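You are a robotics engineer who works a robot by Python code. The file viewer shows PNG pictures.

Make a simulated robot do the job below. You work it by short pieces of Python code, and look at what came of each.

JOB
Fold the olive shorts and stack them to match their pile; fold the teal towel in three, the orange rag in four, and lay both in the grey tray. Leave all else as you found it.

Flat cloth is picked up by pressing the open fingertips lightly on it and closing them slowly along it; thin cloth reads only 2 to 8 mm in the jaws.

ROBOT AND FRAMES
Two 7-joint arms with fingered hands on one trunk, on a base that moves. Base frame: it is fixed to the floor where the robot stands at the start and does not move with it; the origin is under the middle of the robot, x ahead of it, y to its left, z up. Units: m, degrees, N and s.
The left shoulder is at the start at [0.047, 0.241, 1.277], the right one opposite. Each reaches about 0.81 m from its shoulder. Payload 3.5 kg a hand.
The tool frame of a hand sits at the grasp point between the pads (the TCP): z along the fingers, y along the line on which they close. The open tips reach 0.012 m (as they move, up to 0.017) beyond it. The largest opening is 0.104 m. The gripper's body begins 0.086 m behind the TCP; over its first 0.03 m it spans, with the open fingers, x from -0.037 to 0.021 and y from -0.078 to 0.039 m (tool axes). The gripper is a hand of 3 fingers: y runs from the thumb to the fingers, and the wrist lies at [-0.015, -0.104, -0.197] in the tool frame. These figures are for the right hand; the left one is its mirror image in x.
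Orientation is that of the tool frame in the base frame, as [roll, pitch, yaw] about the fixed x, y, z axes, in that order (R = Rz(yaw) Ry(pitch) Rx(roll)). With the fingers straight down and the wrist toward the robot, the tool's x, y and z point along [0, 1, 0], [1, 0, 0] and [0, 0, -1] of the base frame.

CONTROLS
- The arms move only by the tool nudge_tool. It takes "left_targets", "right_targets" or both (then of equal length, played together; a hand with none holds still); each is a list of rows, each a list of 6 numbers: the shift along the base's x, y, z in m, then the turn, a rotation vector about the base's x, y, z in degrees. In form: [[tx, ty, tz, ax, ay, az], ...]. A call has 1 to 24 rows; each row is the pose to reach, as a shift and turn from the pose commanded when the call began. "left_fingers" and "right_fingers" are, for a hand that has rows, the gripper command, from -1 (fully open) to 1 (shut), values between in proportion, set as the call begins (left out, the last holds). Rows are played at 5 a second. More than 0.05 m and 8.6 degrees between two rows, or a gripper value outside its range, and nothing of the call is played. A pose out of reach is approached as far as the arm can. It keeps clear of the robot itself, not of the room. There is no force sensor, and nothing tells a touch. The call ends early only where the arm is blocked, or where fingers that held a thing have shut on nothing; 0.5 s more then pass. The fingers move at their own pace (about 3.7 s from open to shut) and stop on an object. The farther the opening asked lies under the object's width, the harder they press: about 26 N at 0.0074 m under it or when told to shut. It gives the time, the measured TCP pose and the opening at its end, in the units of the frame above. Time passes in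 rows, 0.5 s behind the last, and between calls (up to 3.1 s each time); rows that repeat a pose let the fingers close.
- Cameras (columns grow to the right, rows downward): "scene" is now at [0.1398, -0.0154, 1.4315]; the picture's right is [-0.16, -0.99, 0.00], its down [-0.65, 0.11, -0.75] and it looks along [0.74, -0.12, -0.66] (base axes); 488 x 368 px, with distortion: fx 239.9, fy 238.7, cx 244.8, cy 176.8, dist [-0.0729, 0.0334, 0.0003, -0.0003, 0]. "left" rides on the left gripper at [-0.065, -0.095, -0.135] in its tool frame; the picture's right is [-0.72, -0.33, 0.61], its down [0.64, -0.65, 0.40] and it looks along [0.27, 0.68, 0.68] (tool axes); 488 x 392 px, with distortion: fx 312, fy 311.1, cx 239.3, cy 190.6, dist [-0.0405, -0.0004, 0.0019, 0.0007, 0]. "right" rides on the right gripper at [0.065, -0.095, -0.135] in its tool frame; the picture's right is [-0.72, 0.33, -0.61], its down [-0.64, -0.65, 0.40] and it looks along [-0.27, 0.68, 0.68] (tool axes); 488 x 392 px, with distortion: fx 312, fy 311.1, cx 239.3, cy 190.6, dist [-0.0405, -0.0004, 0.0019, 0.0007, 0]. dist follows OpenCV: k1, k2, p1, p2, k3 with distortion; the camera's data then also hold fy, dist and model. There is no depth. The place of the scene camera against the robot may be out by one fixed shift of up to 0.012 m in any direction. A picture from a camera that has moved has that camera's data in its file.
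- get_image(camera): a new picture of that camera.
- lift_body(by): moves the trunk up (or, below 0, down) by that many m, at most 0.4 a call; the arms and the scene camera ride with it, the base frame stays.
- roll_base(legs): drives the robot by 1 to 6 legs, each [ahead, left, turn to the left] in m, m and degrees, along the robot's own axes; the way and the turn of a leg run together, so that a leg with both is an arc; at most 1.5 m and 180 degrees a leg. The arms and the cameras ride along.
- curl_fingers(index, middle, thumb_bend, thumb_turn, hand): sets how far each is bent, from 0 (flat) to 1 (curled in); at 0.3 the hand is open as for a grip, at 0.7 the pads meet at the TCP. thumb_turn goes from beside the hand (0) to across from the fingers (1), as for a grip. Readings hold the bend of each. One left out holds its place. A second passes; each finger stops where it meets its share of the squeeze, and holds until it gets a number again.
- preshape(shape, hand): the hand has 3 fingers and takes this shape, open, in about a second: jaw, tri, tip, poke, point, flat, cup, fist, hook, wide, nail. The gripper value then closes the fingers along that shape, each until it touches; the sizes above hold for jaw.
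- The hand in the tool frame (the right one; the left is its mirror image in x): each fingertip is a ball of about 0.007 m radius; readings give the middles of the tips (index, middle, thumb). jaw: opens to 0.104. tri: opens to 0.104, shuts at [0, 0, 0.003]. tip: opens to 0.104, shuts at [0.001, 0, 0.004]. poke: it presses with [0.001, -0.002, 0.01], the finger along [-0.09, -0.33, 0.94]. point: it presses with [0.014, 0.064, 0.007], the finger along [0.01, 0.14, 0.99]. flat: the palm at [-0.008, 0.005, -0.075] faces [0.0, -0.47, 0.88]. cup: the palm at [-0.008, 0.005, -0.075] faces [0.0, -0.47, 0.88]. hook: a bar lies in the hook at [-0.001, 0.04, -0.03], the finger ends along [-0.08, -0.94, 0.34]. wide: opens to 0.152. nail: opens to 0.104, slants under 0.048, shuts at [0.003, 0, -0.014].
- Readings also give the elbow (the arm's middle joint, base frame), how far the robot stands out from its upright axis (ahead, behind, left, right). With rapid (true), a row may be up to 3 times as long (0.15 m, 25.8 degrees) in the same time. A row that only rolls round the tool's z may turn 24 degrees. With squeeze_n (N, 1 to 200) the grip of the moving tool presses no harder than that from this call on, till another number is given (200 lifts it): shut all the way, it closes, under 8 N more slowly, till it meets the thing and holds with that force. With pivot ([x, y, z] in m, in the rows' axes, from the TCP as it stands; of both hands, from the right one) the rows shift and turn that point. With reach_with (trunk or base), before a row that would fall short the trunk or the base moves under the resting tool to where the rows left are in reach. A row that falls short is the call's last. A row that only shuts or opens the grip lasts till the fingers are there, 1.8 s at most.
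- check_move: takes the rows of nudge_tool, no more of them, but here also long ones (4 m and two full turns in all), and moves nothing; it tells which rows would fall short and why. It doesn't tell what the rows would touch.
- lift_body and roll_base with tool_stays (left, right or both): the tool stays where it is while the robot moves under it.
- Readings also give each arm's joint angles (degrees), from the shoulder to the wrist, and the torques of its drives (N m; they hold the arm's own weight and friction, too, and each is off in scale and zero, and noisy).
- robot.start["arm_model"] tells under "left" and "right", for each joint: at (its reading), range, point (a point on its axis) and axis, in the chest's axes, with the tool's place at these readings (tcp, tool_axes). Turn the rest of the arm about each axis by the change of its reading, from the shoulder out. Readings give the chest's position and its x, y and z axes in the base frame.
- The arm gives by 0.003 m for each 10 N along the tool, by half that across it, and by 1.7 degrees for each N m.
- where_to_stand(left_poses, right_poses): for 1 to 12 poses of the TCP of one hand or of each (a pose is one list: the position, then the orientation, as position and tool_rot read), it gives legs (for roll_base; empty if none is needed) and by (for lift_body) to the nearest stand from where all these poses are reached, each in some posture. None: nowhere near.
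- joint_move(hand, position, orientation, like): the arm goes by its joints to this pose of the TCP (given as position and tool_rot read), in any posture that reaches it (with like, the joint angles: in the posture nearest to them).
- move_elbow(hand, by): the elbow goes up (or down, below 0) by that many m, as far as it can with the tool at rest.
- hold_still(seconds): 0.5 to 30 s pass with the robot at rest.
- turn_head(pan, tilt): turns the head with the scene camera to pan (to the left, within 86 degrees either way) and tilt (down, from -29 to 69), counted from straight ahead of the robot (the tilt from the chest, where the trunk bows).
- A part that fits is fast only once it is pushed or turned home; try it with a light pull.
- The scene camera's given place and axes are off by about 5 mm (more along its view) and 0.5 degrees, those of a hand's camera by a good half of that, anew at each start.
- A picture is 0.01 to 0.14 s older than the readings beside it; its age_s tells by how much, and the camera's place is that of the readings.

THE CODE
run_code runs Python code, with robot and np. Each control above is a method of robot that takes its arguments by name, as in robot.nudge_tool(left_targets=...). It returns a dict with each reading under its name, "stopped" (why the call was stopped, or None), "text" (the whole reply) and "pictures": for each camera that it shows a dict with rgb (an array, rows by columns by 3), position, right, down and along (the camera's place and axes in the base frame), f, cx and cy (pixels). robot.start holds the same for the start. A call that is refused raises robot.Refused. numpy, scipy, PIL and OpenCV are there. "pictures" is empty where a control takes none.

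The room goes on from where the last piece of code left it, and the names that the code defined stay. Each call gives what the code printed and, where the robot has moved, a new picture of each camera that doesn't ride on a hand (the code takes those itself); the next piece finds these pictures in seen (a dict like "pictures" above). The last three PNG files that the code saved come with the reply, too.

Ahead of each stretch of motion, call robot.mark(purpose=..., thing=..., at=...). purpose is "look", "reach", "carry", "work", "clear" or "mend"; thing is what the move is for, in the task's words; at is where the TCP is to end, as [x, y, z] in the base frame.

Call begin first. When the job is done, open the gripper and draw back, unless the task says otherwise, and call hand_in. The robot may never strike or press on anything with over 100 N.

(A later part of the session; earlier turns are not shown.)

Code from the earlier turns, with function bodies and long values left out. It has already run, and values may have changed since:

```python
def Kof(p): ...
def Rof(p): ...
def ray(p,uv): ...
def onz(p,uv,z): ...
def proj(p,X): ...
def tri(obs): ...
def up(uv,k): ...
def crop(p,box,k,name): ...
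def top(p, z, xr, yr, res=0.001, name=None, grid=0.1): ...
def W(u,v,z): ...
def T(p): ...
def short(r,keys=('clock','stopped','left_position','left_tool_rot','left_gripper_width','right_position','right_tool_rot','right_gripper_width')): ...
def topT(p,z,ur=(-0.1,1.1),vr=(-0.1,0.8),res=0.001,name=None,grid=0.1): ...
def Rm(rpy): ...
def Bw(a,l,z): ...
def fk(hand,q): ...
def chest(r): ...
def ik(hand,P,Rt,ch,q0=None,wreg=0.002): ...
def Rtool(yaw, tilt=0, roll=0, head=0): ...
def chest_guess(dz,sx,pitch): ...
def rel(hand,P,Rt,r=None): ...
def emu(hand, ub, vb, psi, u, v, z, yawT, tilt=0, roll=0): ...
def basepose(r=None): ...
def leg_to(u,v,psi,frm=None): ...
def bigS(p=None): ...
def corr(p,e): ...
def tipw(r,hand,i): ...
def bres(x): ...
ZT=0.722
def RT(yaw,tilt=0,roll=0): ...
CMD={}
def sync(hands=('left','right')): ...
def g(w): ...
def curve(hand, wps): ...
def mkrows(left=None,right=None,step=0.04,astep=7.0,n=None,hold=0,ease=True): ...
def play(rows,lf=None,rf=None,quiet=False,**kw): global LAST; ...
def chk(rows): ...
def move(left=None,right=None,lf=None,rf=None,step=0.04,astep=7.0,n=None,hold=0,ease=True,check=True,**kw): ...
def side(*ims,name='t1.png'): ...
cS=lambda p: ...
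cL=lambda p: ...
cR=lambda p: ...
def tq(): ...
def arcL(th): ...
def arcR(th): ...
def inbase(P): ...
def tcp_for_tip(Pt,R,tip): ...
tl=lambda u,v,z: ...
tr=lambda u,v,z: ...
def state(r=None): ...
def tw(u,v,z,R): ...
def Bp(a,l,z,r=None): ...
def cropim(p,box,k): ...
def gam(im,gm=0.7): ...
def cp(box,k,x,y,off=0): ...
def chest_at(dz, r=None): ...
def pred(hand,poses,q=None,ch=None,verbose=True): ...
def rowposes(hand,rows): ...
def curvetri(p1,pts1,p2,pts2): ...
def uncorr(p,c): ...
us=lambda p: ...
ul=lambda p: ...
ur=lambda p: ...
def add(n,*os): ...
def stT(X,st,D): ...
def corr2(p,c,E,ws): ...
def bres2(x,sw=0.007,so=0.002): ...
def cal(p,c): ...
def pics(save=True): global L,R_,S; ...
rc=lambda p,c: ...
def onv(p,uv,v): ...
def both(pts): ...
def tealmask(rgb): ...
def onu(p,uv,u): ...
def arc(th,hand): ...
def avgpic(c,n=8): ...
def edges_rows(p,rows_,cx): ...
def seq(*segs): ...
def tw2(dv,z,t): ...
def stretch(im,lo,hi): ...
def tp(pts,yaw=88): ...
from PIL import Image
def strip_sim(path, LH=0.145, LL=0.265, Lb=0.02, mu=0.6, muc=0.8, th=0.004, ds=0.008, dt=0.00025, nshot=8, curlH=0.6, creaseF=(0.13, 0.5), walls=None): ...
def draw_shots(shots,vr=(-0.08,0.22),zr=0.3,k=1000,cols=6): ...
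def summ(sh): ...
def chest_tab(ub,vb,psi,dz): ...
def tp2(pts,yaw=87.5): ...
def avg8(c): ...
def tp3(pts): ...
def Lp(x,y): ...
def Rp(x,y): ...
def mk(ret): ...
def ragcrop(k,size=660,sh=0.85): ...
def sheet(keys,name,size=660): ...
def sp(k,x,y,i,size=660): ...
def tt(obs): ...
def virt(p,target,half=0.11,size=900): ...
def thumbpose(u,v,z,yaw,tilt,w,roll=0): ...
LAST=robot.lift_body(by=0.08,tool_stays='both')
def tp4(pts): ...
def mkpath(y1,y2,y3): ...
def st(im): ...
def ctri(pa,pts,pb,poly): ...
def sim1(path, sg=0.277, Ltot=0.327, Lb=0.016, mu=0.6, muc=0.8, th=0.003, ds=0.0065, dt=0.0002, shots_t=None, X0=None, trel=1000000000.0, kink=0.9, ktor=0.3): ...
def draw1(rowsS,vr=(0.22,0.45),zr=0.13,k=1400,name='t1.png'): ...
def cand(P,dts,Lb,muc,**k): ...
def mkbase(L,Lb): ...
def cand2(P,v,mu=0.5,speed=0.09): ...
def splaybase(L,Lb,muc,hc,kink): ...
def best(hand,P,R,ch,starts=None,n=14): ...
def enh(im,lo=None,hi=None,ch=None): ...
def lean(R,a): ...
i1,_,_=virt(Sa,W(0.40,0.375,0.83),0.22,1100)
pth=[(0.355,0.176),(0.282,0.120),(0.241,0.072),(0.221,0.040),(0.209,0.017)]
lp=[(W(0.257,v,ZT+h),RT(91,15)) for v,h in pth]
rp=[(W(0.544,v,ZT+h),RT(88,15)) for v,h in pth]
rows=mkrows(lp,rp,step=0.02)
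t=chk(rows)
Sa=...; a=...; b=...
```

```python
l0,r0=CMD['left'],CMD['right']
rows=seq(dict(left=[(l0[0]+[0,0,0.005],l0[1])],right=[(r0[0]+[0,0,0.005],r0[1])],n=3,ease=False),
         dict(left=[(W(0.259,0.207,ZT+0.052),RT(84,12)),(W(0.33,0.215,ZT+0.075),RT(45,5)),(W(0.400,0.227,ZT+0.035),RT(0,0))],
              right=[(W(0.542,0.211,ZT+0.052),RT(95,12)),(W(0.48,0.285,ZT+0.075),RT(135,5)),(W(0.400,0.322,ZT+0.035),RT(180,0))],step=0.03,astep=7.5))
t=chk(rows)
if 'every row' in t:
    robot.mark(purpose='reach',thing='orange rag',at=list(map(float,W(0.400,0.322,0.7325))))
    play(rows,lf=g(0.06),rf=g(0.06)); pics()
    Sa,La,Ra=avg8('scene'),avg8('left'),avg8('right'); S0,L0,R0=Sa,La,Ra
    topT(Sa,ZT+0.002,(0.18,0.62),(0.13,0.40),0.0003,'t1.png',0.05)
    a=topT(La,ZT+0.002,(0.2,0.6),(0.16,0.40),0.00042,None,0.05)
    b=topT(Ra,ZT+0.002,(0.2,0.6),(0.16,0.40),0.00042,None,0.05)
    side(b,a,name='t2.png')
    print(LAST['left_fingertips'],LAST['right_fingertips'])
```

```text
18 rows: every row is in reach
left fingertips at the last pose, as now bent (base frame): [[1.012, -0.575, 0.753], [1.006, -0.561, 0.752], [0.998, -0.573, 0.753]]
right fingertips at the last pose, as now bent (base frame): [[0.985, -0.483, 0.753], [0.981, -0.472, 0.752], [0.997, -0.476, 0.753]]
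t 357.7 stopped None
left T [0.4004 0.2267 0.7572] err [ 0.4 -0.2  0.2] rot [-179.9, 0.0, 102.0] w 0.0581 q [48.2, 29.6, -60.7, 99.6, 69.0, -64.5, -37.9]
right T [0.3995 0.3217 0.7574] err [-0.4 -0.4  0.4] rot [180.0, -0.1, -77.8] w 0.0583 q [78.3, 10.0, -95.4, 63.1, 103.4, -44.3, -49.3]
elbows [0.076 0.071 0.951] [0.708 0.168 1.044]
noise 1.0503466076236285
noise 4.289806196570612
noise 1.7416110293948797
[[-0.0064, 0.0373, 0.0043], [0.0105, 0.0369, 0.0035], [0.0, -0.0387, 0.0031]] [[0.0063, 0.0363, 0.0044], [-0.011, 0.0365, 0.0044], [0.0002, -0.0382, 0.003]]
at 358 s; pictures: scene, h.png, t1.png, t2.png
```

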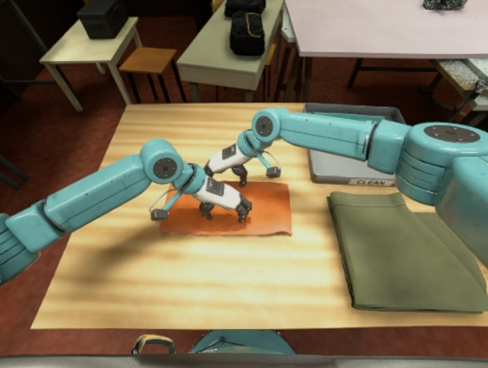

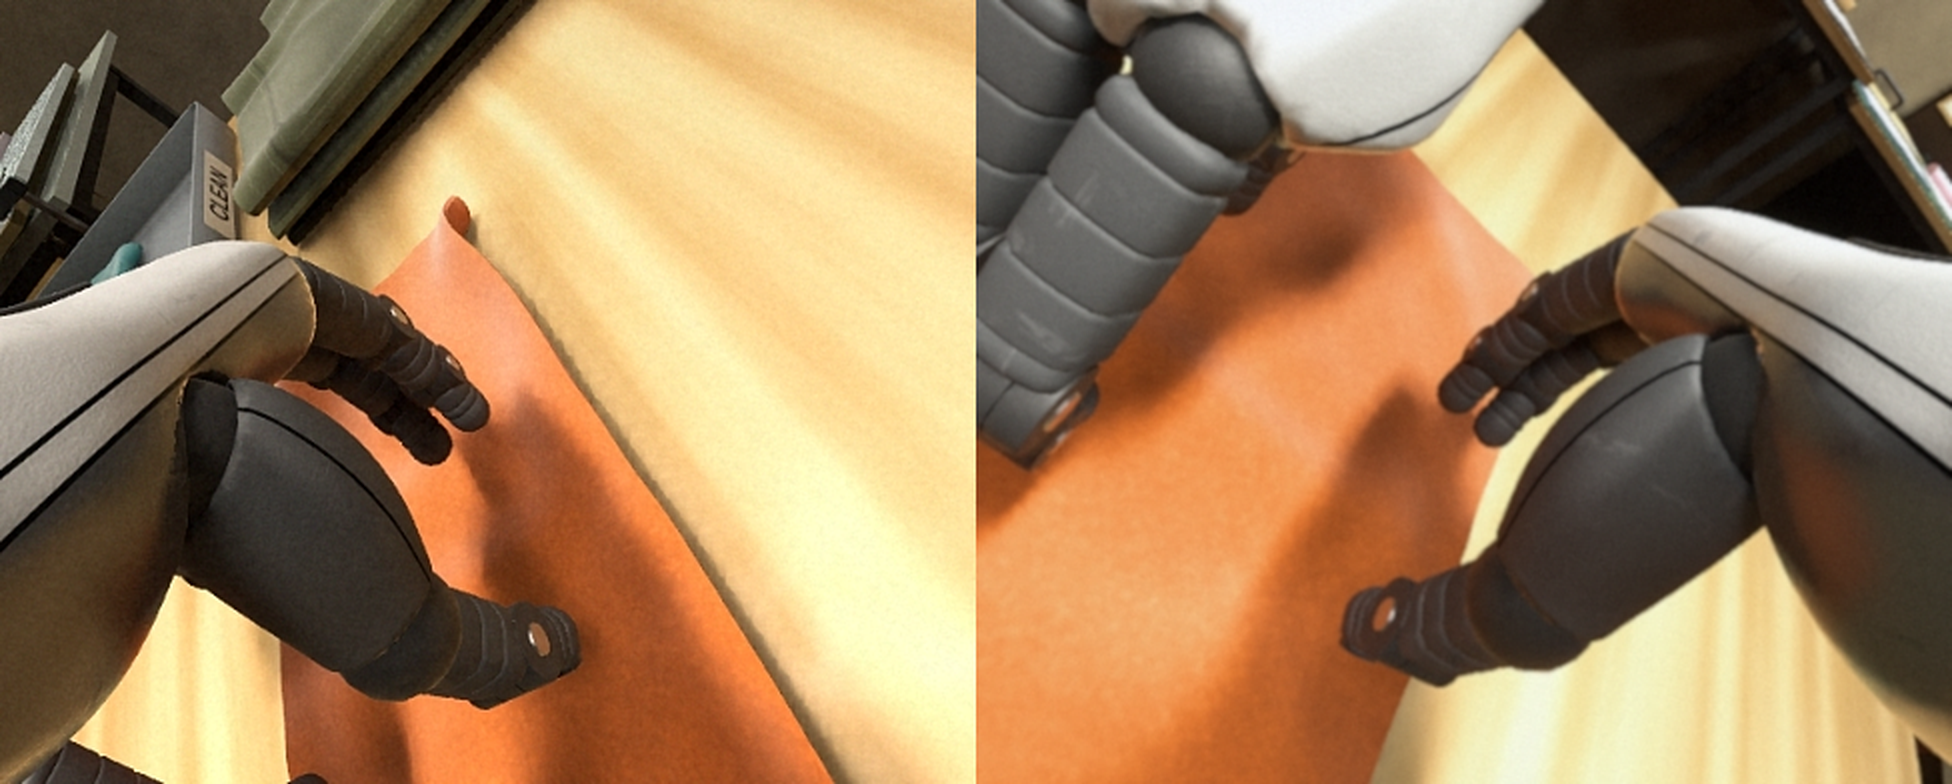

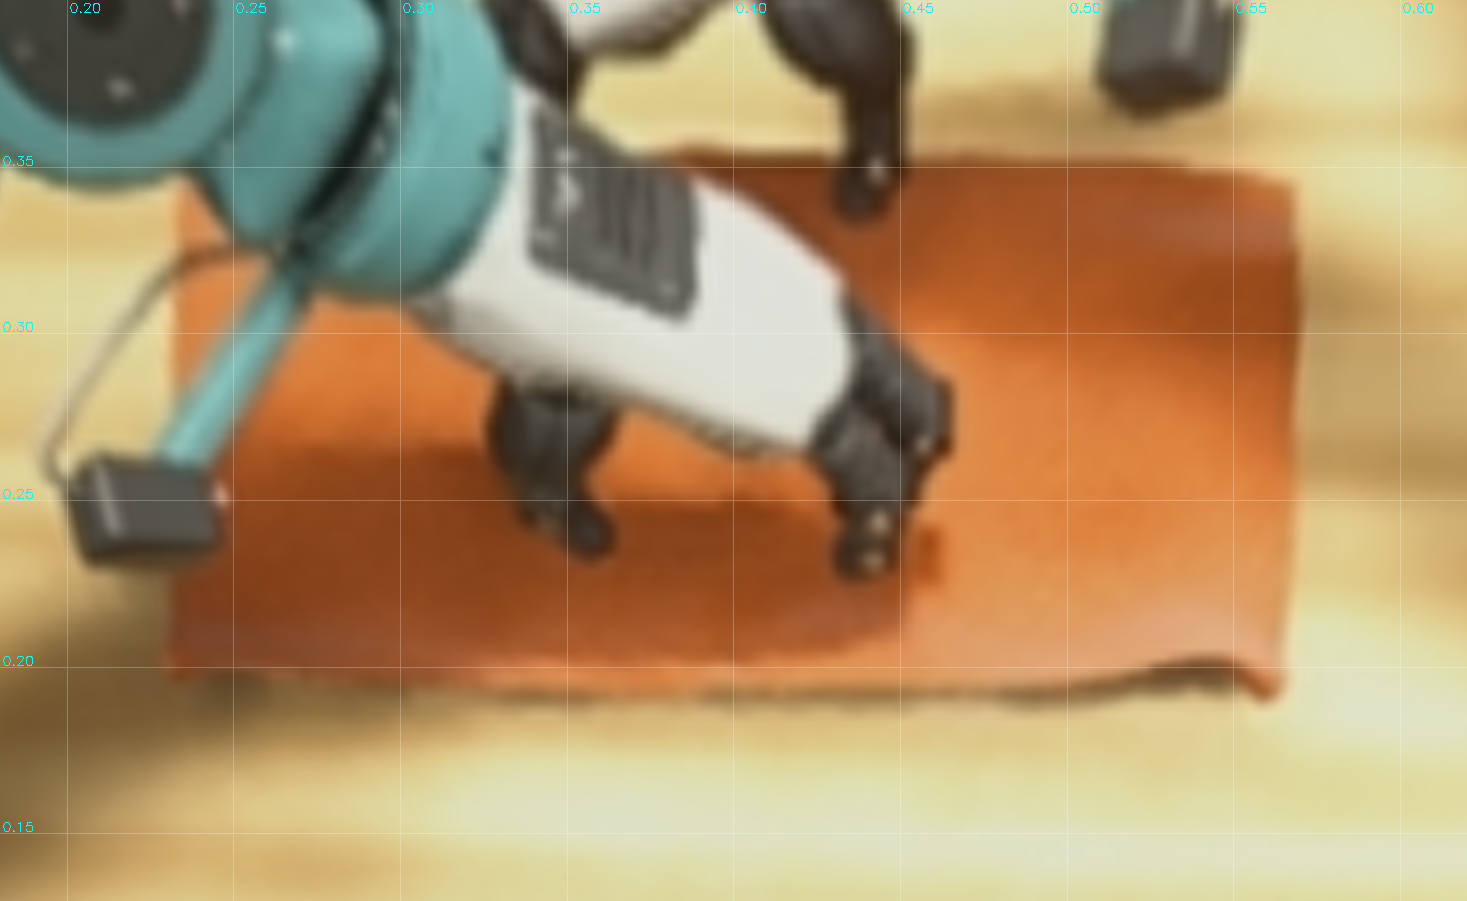

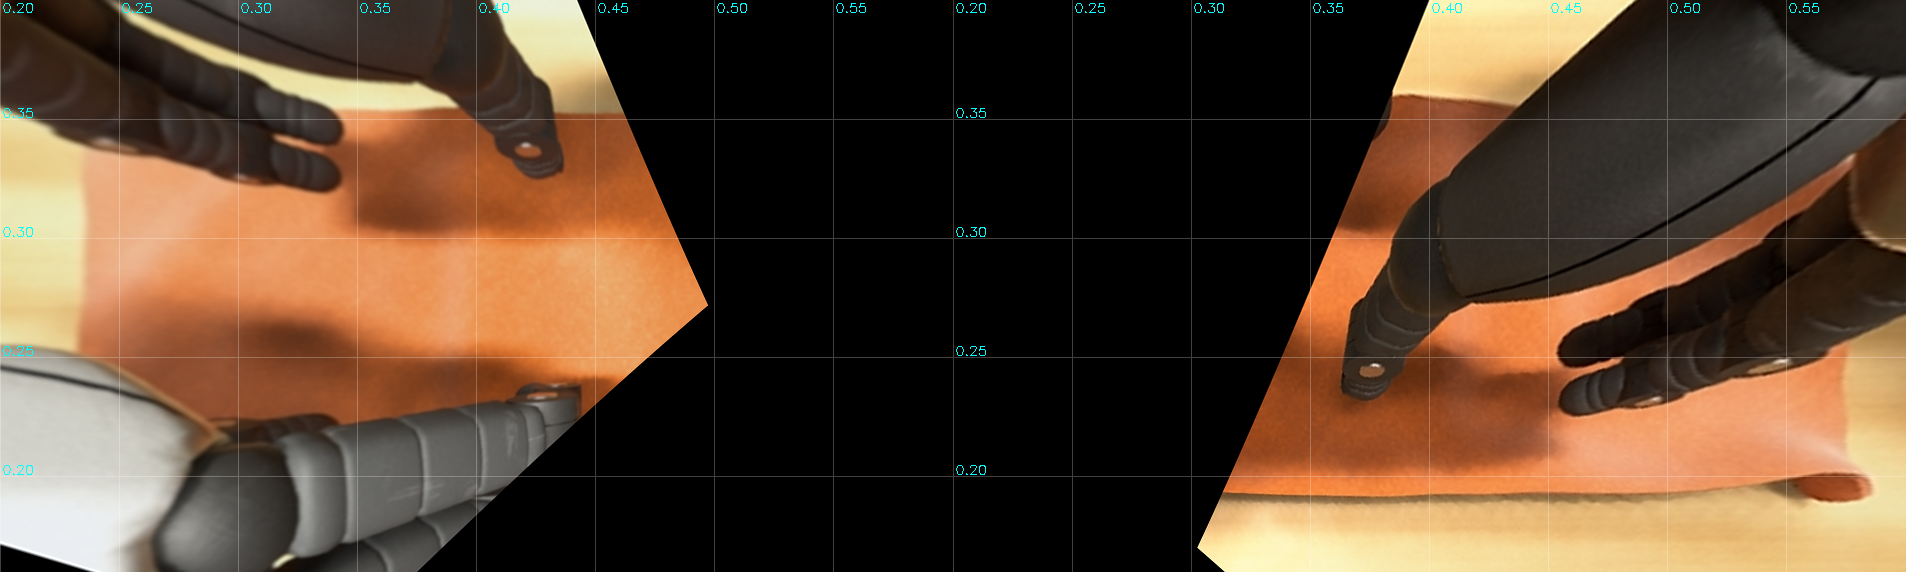

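```python
move(left=[(W(0.3995,0.226,0.7320),RT(0,0.8))],right=[(W(0.3995,0.319,0.7321),RT(180,1.0))],n=4)
print(LAST['left_fingertips'],LAST['right_fingertips'])
l0,r0=CMD['left'],CMD['right']
move(left=[l0],right=[r0],n=6,lf=g(0.022),rf=g(0.022),ease=False,check=False)
pics()
print(LAST['left_fingertips'],LAST['right_fingertips'])
Sa,La,Ra=avg8('scene'),avg8('left'),avg8('right')
topT(Sa,ZT+0.002,(0.18,0.62),(0.13,0.40),0.0003,'t1.png',0.05)
topT(Ra,ZT+0.002,(0.22,0.48),(0.20,0.39),0.00025,'t2.png',0.05);
```

```text
t 358.8 stopped None
left T [0.3999 0.2259 0.7335] err [ 0.4 -0.   1.5] rot [179.0, -0.1, 102.2] w 0.058 q [45.9, 29.3, -60.9, 96.5, 69.2, -61.1, -41.7]
right T [0.3995 0.3197 0.7333] err [-0.2  0.7  1.2] rot [179.0, -0.1, -77.9] w 0.0586 q [75.6, 8.9, -96.1, 59.4, 105.7, -42.3, -54.0]
elbows [0.077 0.062 0.943] [0.703 0.163 1.031]
[[-0.0064, 0.0373, 0.0043], [0.0105, 0.0369, 0.0035], [0.0, -0.0387, 0.0031]] [[0.0063, 0.0363, 0.0044], [-0.011, 0.0365, 0.0044], [-0.0001, -0.0389, 0.0036]]
t 361.3 stopped None
left T [0.3997 0.2253 0.7332] err [ 0.4 -0.6  1.2] rot [179.1, 0.0, 102.2] w 0.0118 q [45.8, 29.3, -61.0, 96.6, 69.2, -61.1, -41.6]
right T [0.3994 0.3192 0.7329] err [-0.2  0.2  0.8] rot [179.0, -0.1, -77.8] w 0.0121 q [75.6, 9.0, -96.1, 59.5, 105.7, -42.2, -54.0]
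elbows [0.077 0.062 0.943] [0.703 0.163 1.031]
[[-0.0054, 0.0106, 0.003], [0.0112, 0.0125, 0.0034], [0.0001, -0.0116, 0.0013]] [[0.006, 0.0112, 0.0025], [-0.0109, 0.011, 0.0046], [0.0003, -0.0111, 0.0025]]
noise 1.0515808716759003
noise 4.987823299046403
noise 2.121807218716733
at 361 s; pictures: scene, h.png, t1.png, t2.png
```

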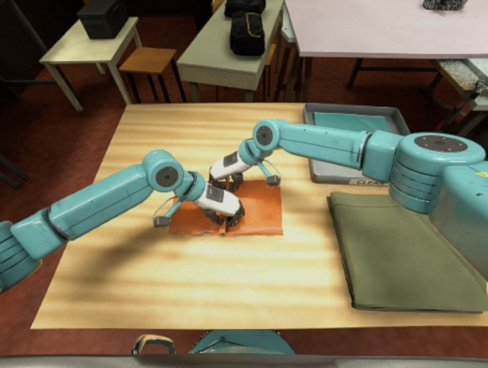

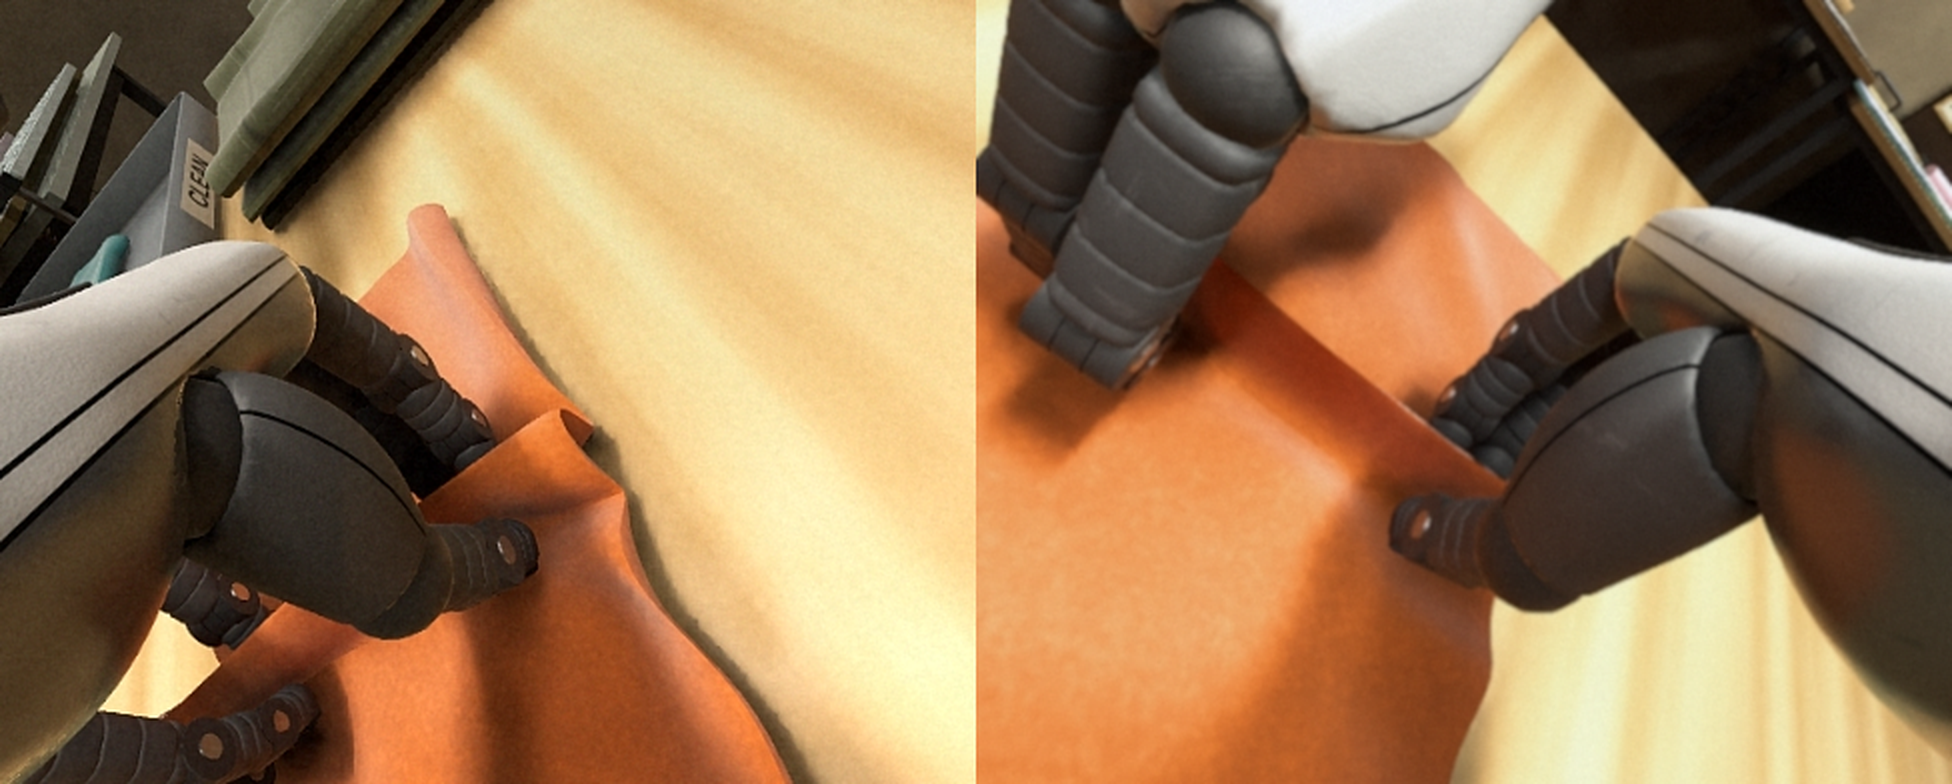

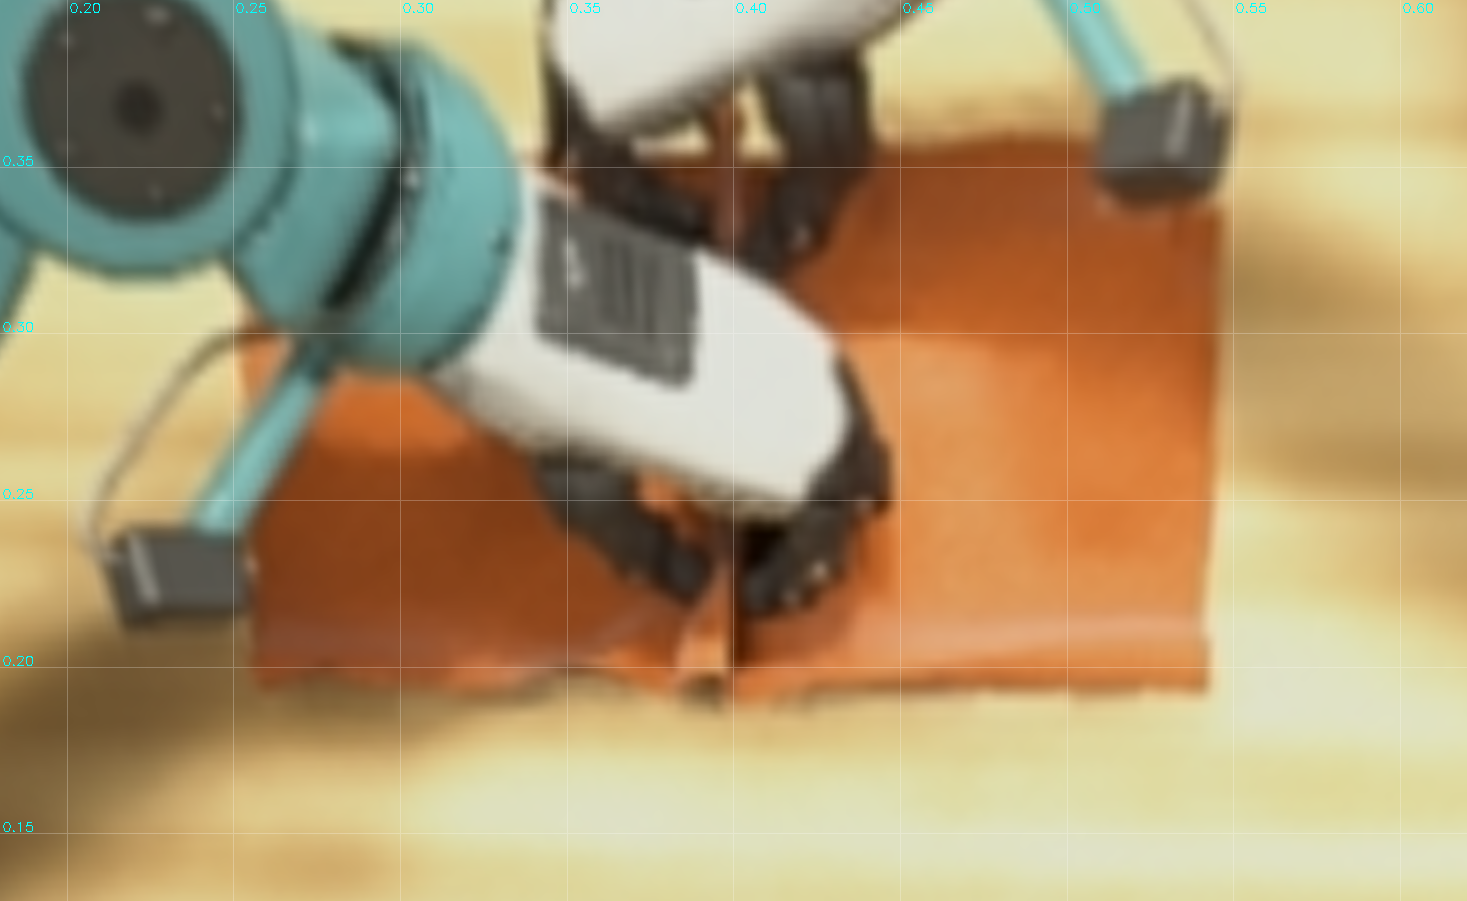

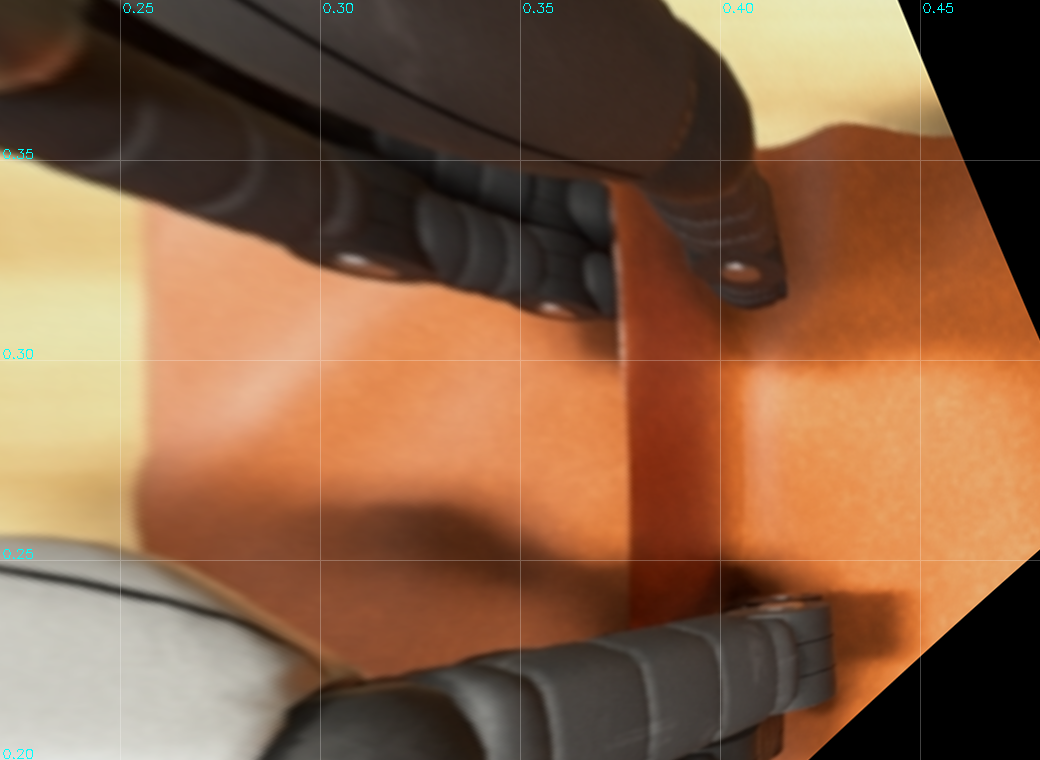

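```python
l0,r0=CMD['left'],CMD['right']
move(left=[(l0[0]+[0,0,0.002],l0[1])],right=[(r0[0]+[0,0,0.002],r0[1])],n=4,lf=1,rf=1,ease=False,check=False)
print(LAST['left_fingertips'],LAST['right_fingertips'])
robot.mark(purpose='carry',thing='orange rag',at=list(map(float,W(0.40,0.319,0.93))))
move(left=[(W(0.3995,0.226,0.80),RT(0,0))],right=[(W(0.3995,0.319,0.80),RT(180,0))],n=5)
pics()
Sa,La,Ra=avg8('scene'),avg8('left'),avg8('right')
topT(Sa,ZT+0.002,(0.2,0.62),(0.15,0.42),0.0003,'t1.png',0.05)
topT(Ra,ZT+0.002,(0.22,0.48),(0.20,0.39),0.00025,'t2.png',0.05);
```

```text
t 362.8 stopped None
left T [0.3995 0.2273 0.7344] err [-0.3  1.3  0.4] rot [179.1, -0.1, 102.2] w 0.0046 q [46.0, 29.3, -60.9, 96.4, 69.3, -61.3, -41.7]
right T [0.3989 0.3177 0.7341] err [-0.3 -1.4  0. ] rot [179.0, -0.3, -77.8] w 0.0017 q [75.8, 9.2, -96.2, 60.2, 105.5, -42.2, -53.3]
elbows [0.078 0.063 0.943] [0.704 0.163 1.032]
[[-0.0069, 0.007, 0.0024], [0.01, 0.0073, 0.0031], [0.0005, -0.0073, 0.0027]] [[0.0061, 0.0062, 0.0032], [-0.0119, 0.0082, 0.004], [-0.0028, -0.0058, 0.0013]]
t 364.4 stopped None
left T [0.3988 0.2279 0.8001] err [-1.1  1.7  0.1] rot [-179.9, -0.2, 102.4] w 0.0041 q [51.2, 30.9, -58.6, 105.1, 70.5, -68.9, -32.8]
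right T [0.3991 0.3179 0.7995] err [-0.2 -1.1 -0.5] rot [-180.0, 0.0, -77.6] w 0.0 q [83.3, 12.8, -95.8, 70.7, 102.5, -45.8, -42.6]
elbows [0.069 0.079 0.964] [0.723 0.175 1.07 ]
noise 1.0498002077560875
noise 10.510484914269735
noise 9.223851794867542
at 364 s; pictures: scene, h.png, t1.png, t2.png
```

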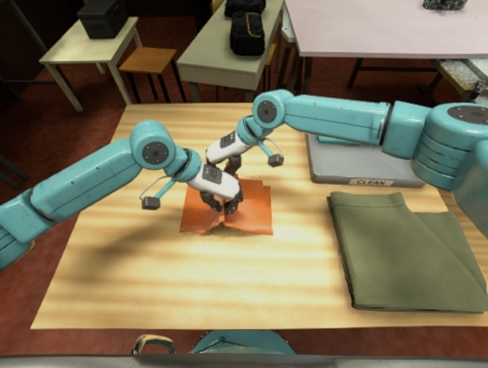

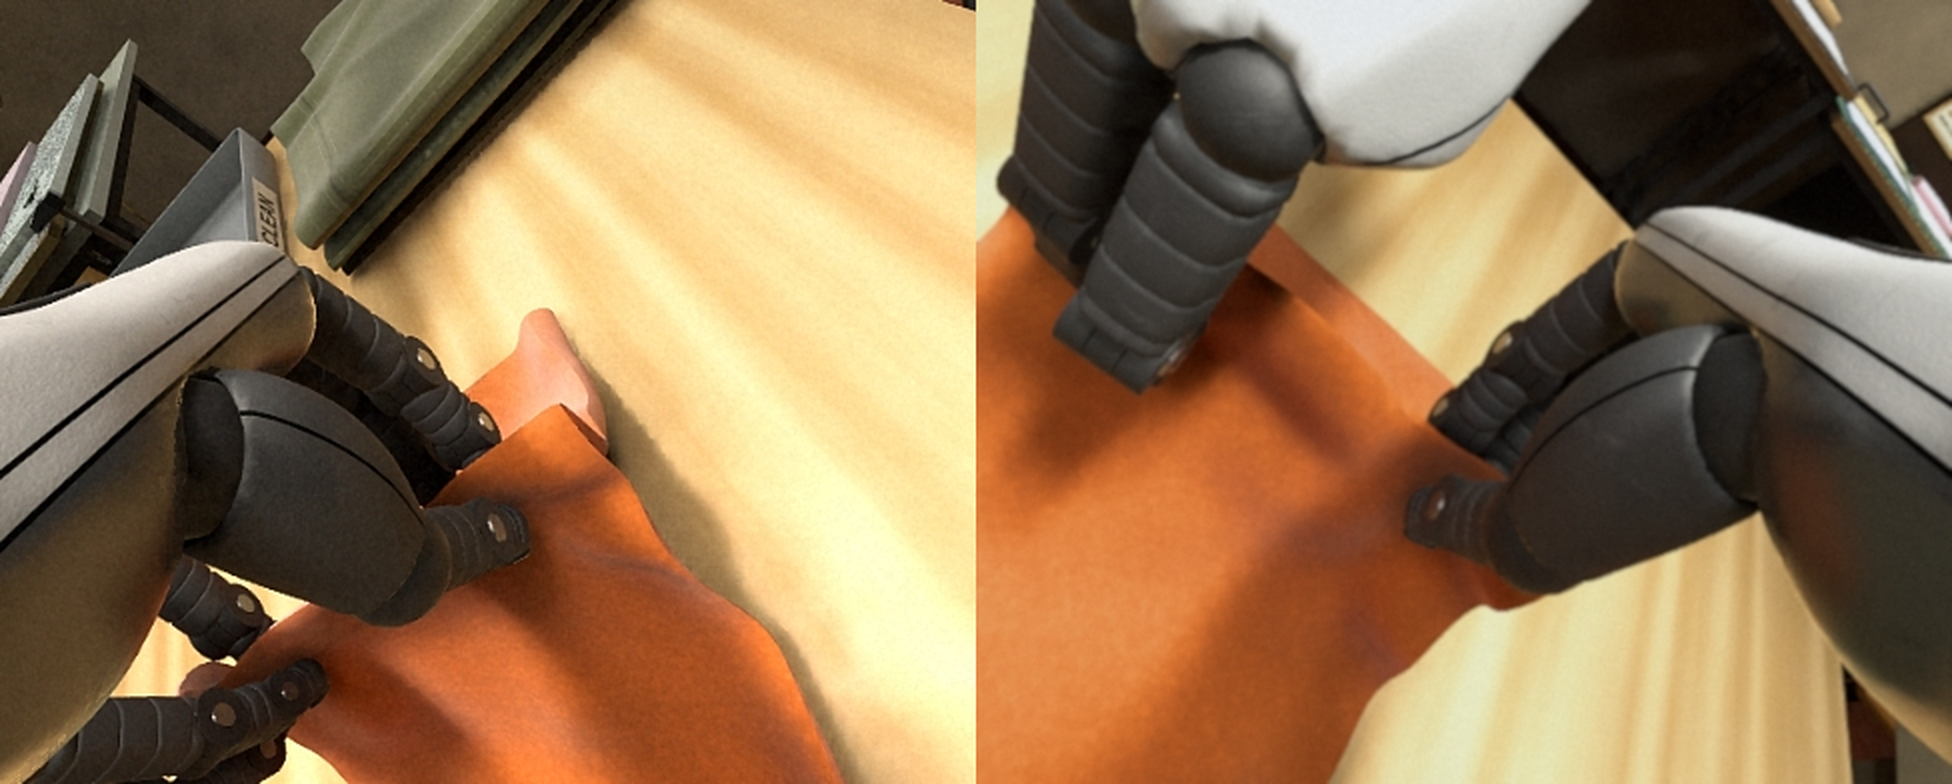

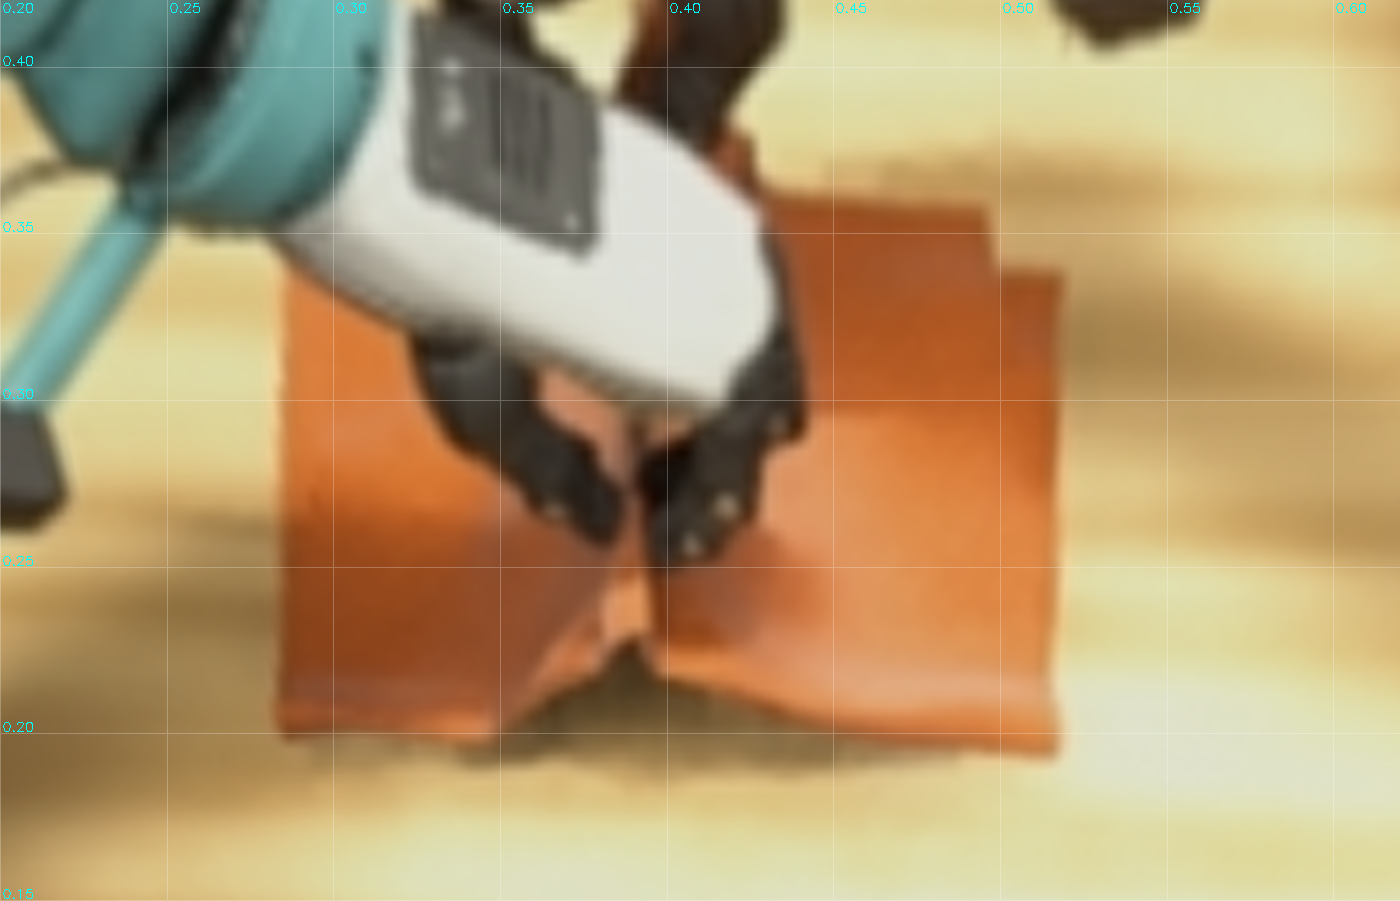

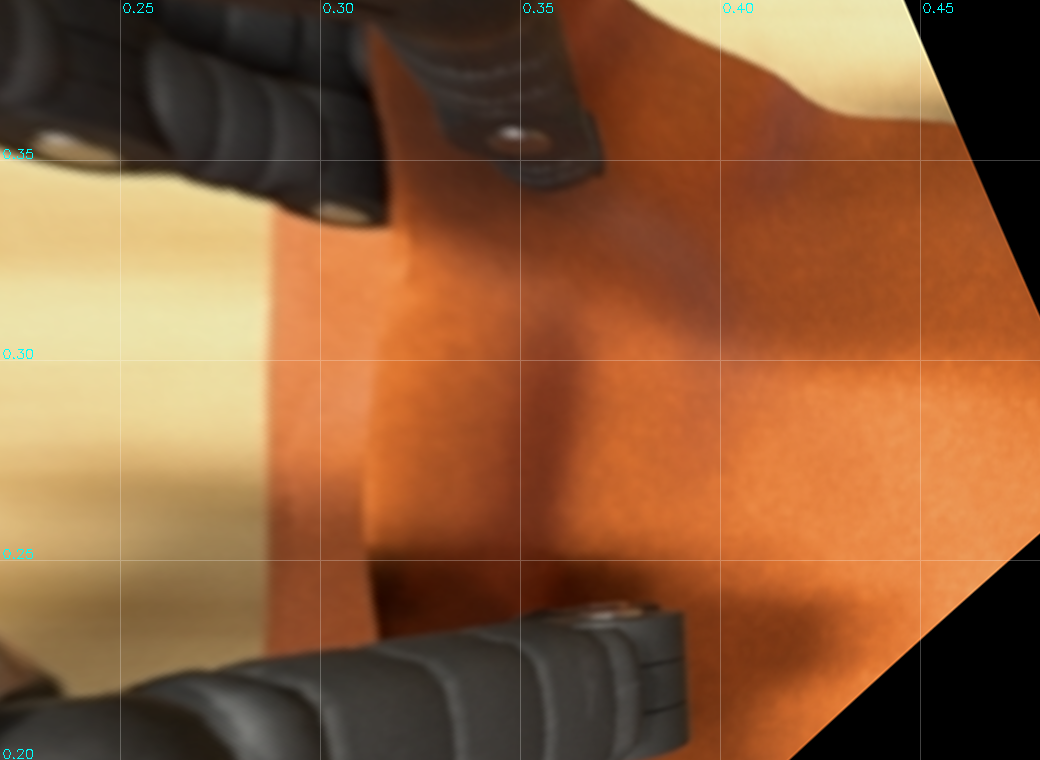

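```python
lp=[(W(0.3995,0.228,0.87),lean(RT(0),2)),(W(0.3995,0.245,0.94),lean(RT(0),8)),(W(0.3995,0.28,0.975),lean(RT(0),12))]
rp=[(W(0.3995,0.321,0.87),lean(RT(180),2)),(W(0.3995,0.338,0.94),lean(RT(180),8)),(W(0.3995,0.373,0.975),lean(RT(180),12))]
rows=mkrows(lp,rp,step=0.025); t=chk(rows)
pred('left',rowposes('left',rows)); pred('right',rowposes('right',rows))
if 'every row' in t:
    robot.mark(purpose='carry',thing='orange rag',at=list(map(float,W(0.85,0.478,0.745))))
    play(rows); pics(); bigS()
    Sa=avg8('scene')
    i1,_,_=virt(Sa,W(0.40,0.32,0.90),0.16,1000); Image.fromarray(i1).save('t1.png')
```

```text
10 rows: every row is in reach
left fingertips at the last pose, as now bent (base frame): [[1.004, -0.523, 0.971], [1.0, -0.506, 0.974], [0.989, -0.52, 0.973]]
right fingertips at the last pose, as now bent (base frame): [[0.97, -0.433, 0.97], [0.966, -0.417, 0.973], [0.981, -0.423, 0.973]]
left end q [ 71.  29. -51. 111.  76. -81. -25.] maxerr 0.0 elbow end [0.077 0.138 1.04 ] lowest [0.068 0.082 0.967]
right end q [102.  15. -90.  76. 102. -53. -36.] maxerr 0.0 elbow end [0.734 0.187 1.167] lowest [0.727 0.177 1.077]
t 366.9 stopped None
left T [0.399  0.2809 0.9745] err [-0.7  0.8 -0.5] rot [-179.9, -12.2, 102.3] w 0.0008 q [71.3, 29.3, -51.5, 110.7, 76.4, -80.8, -24.9]
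right T [0.3992 0.3717 0.9749] err [-0.1 -1.3 -0.1] rot [179.9, 11.8, -77.6] w 0.0 q [101.9, 14.9, -90.6, 75.9, 103.1, -53.1, -36.8]
elbows [0.075 0.138 1.042] [0.734 0.187 1.168]
noise 1.0527101586307344
at 368 s; pictures: scene, h.png, s1.png, t1.png
```

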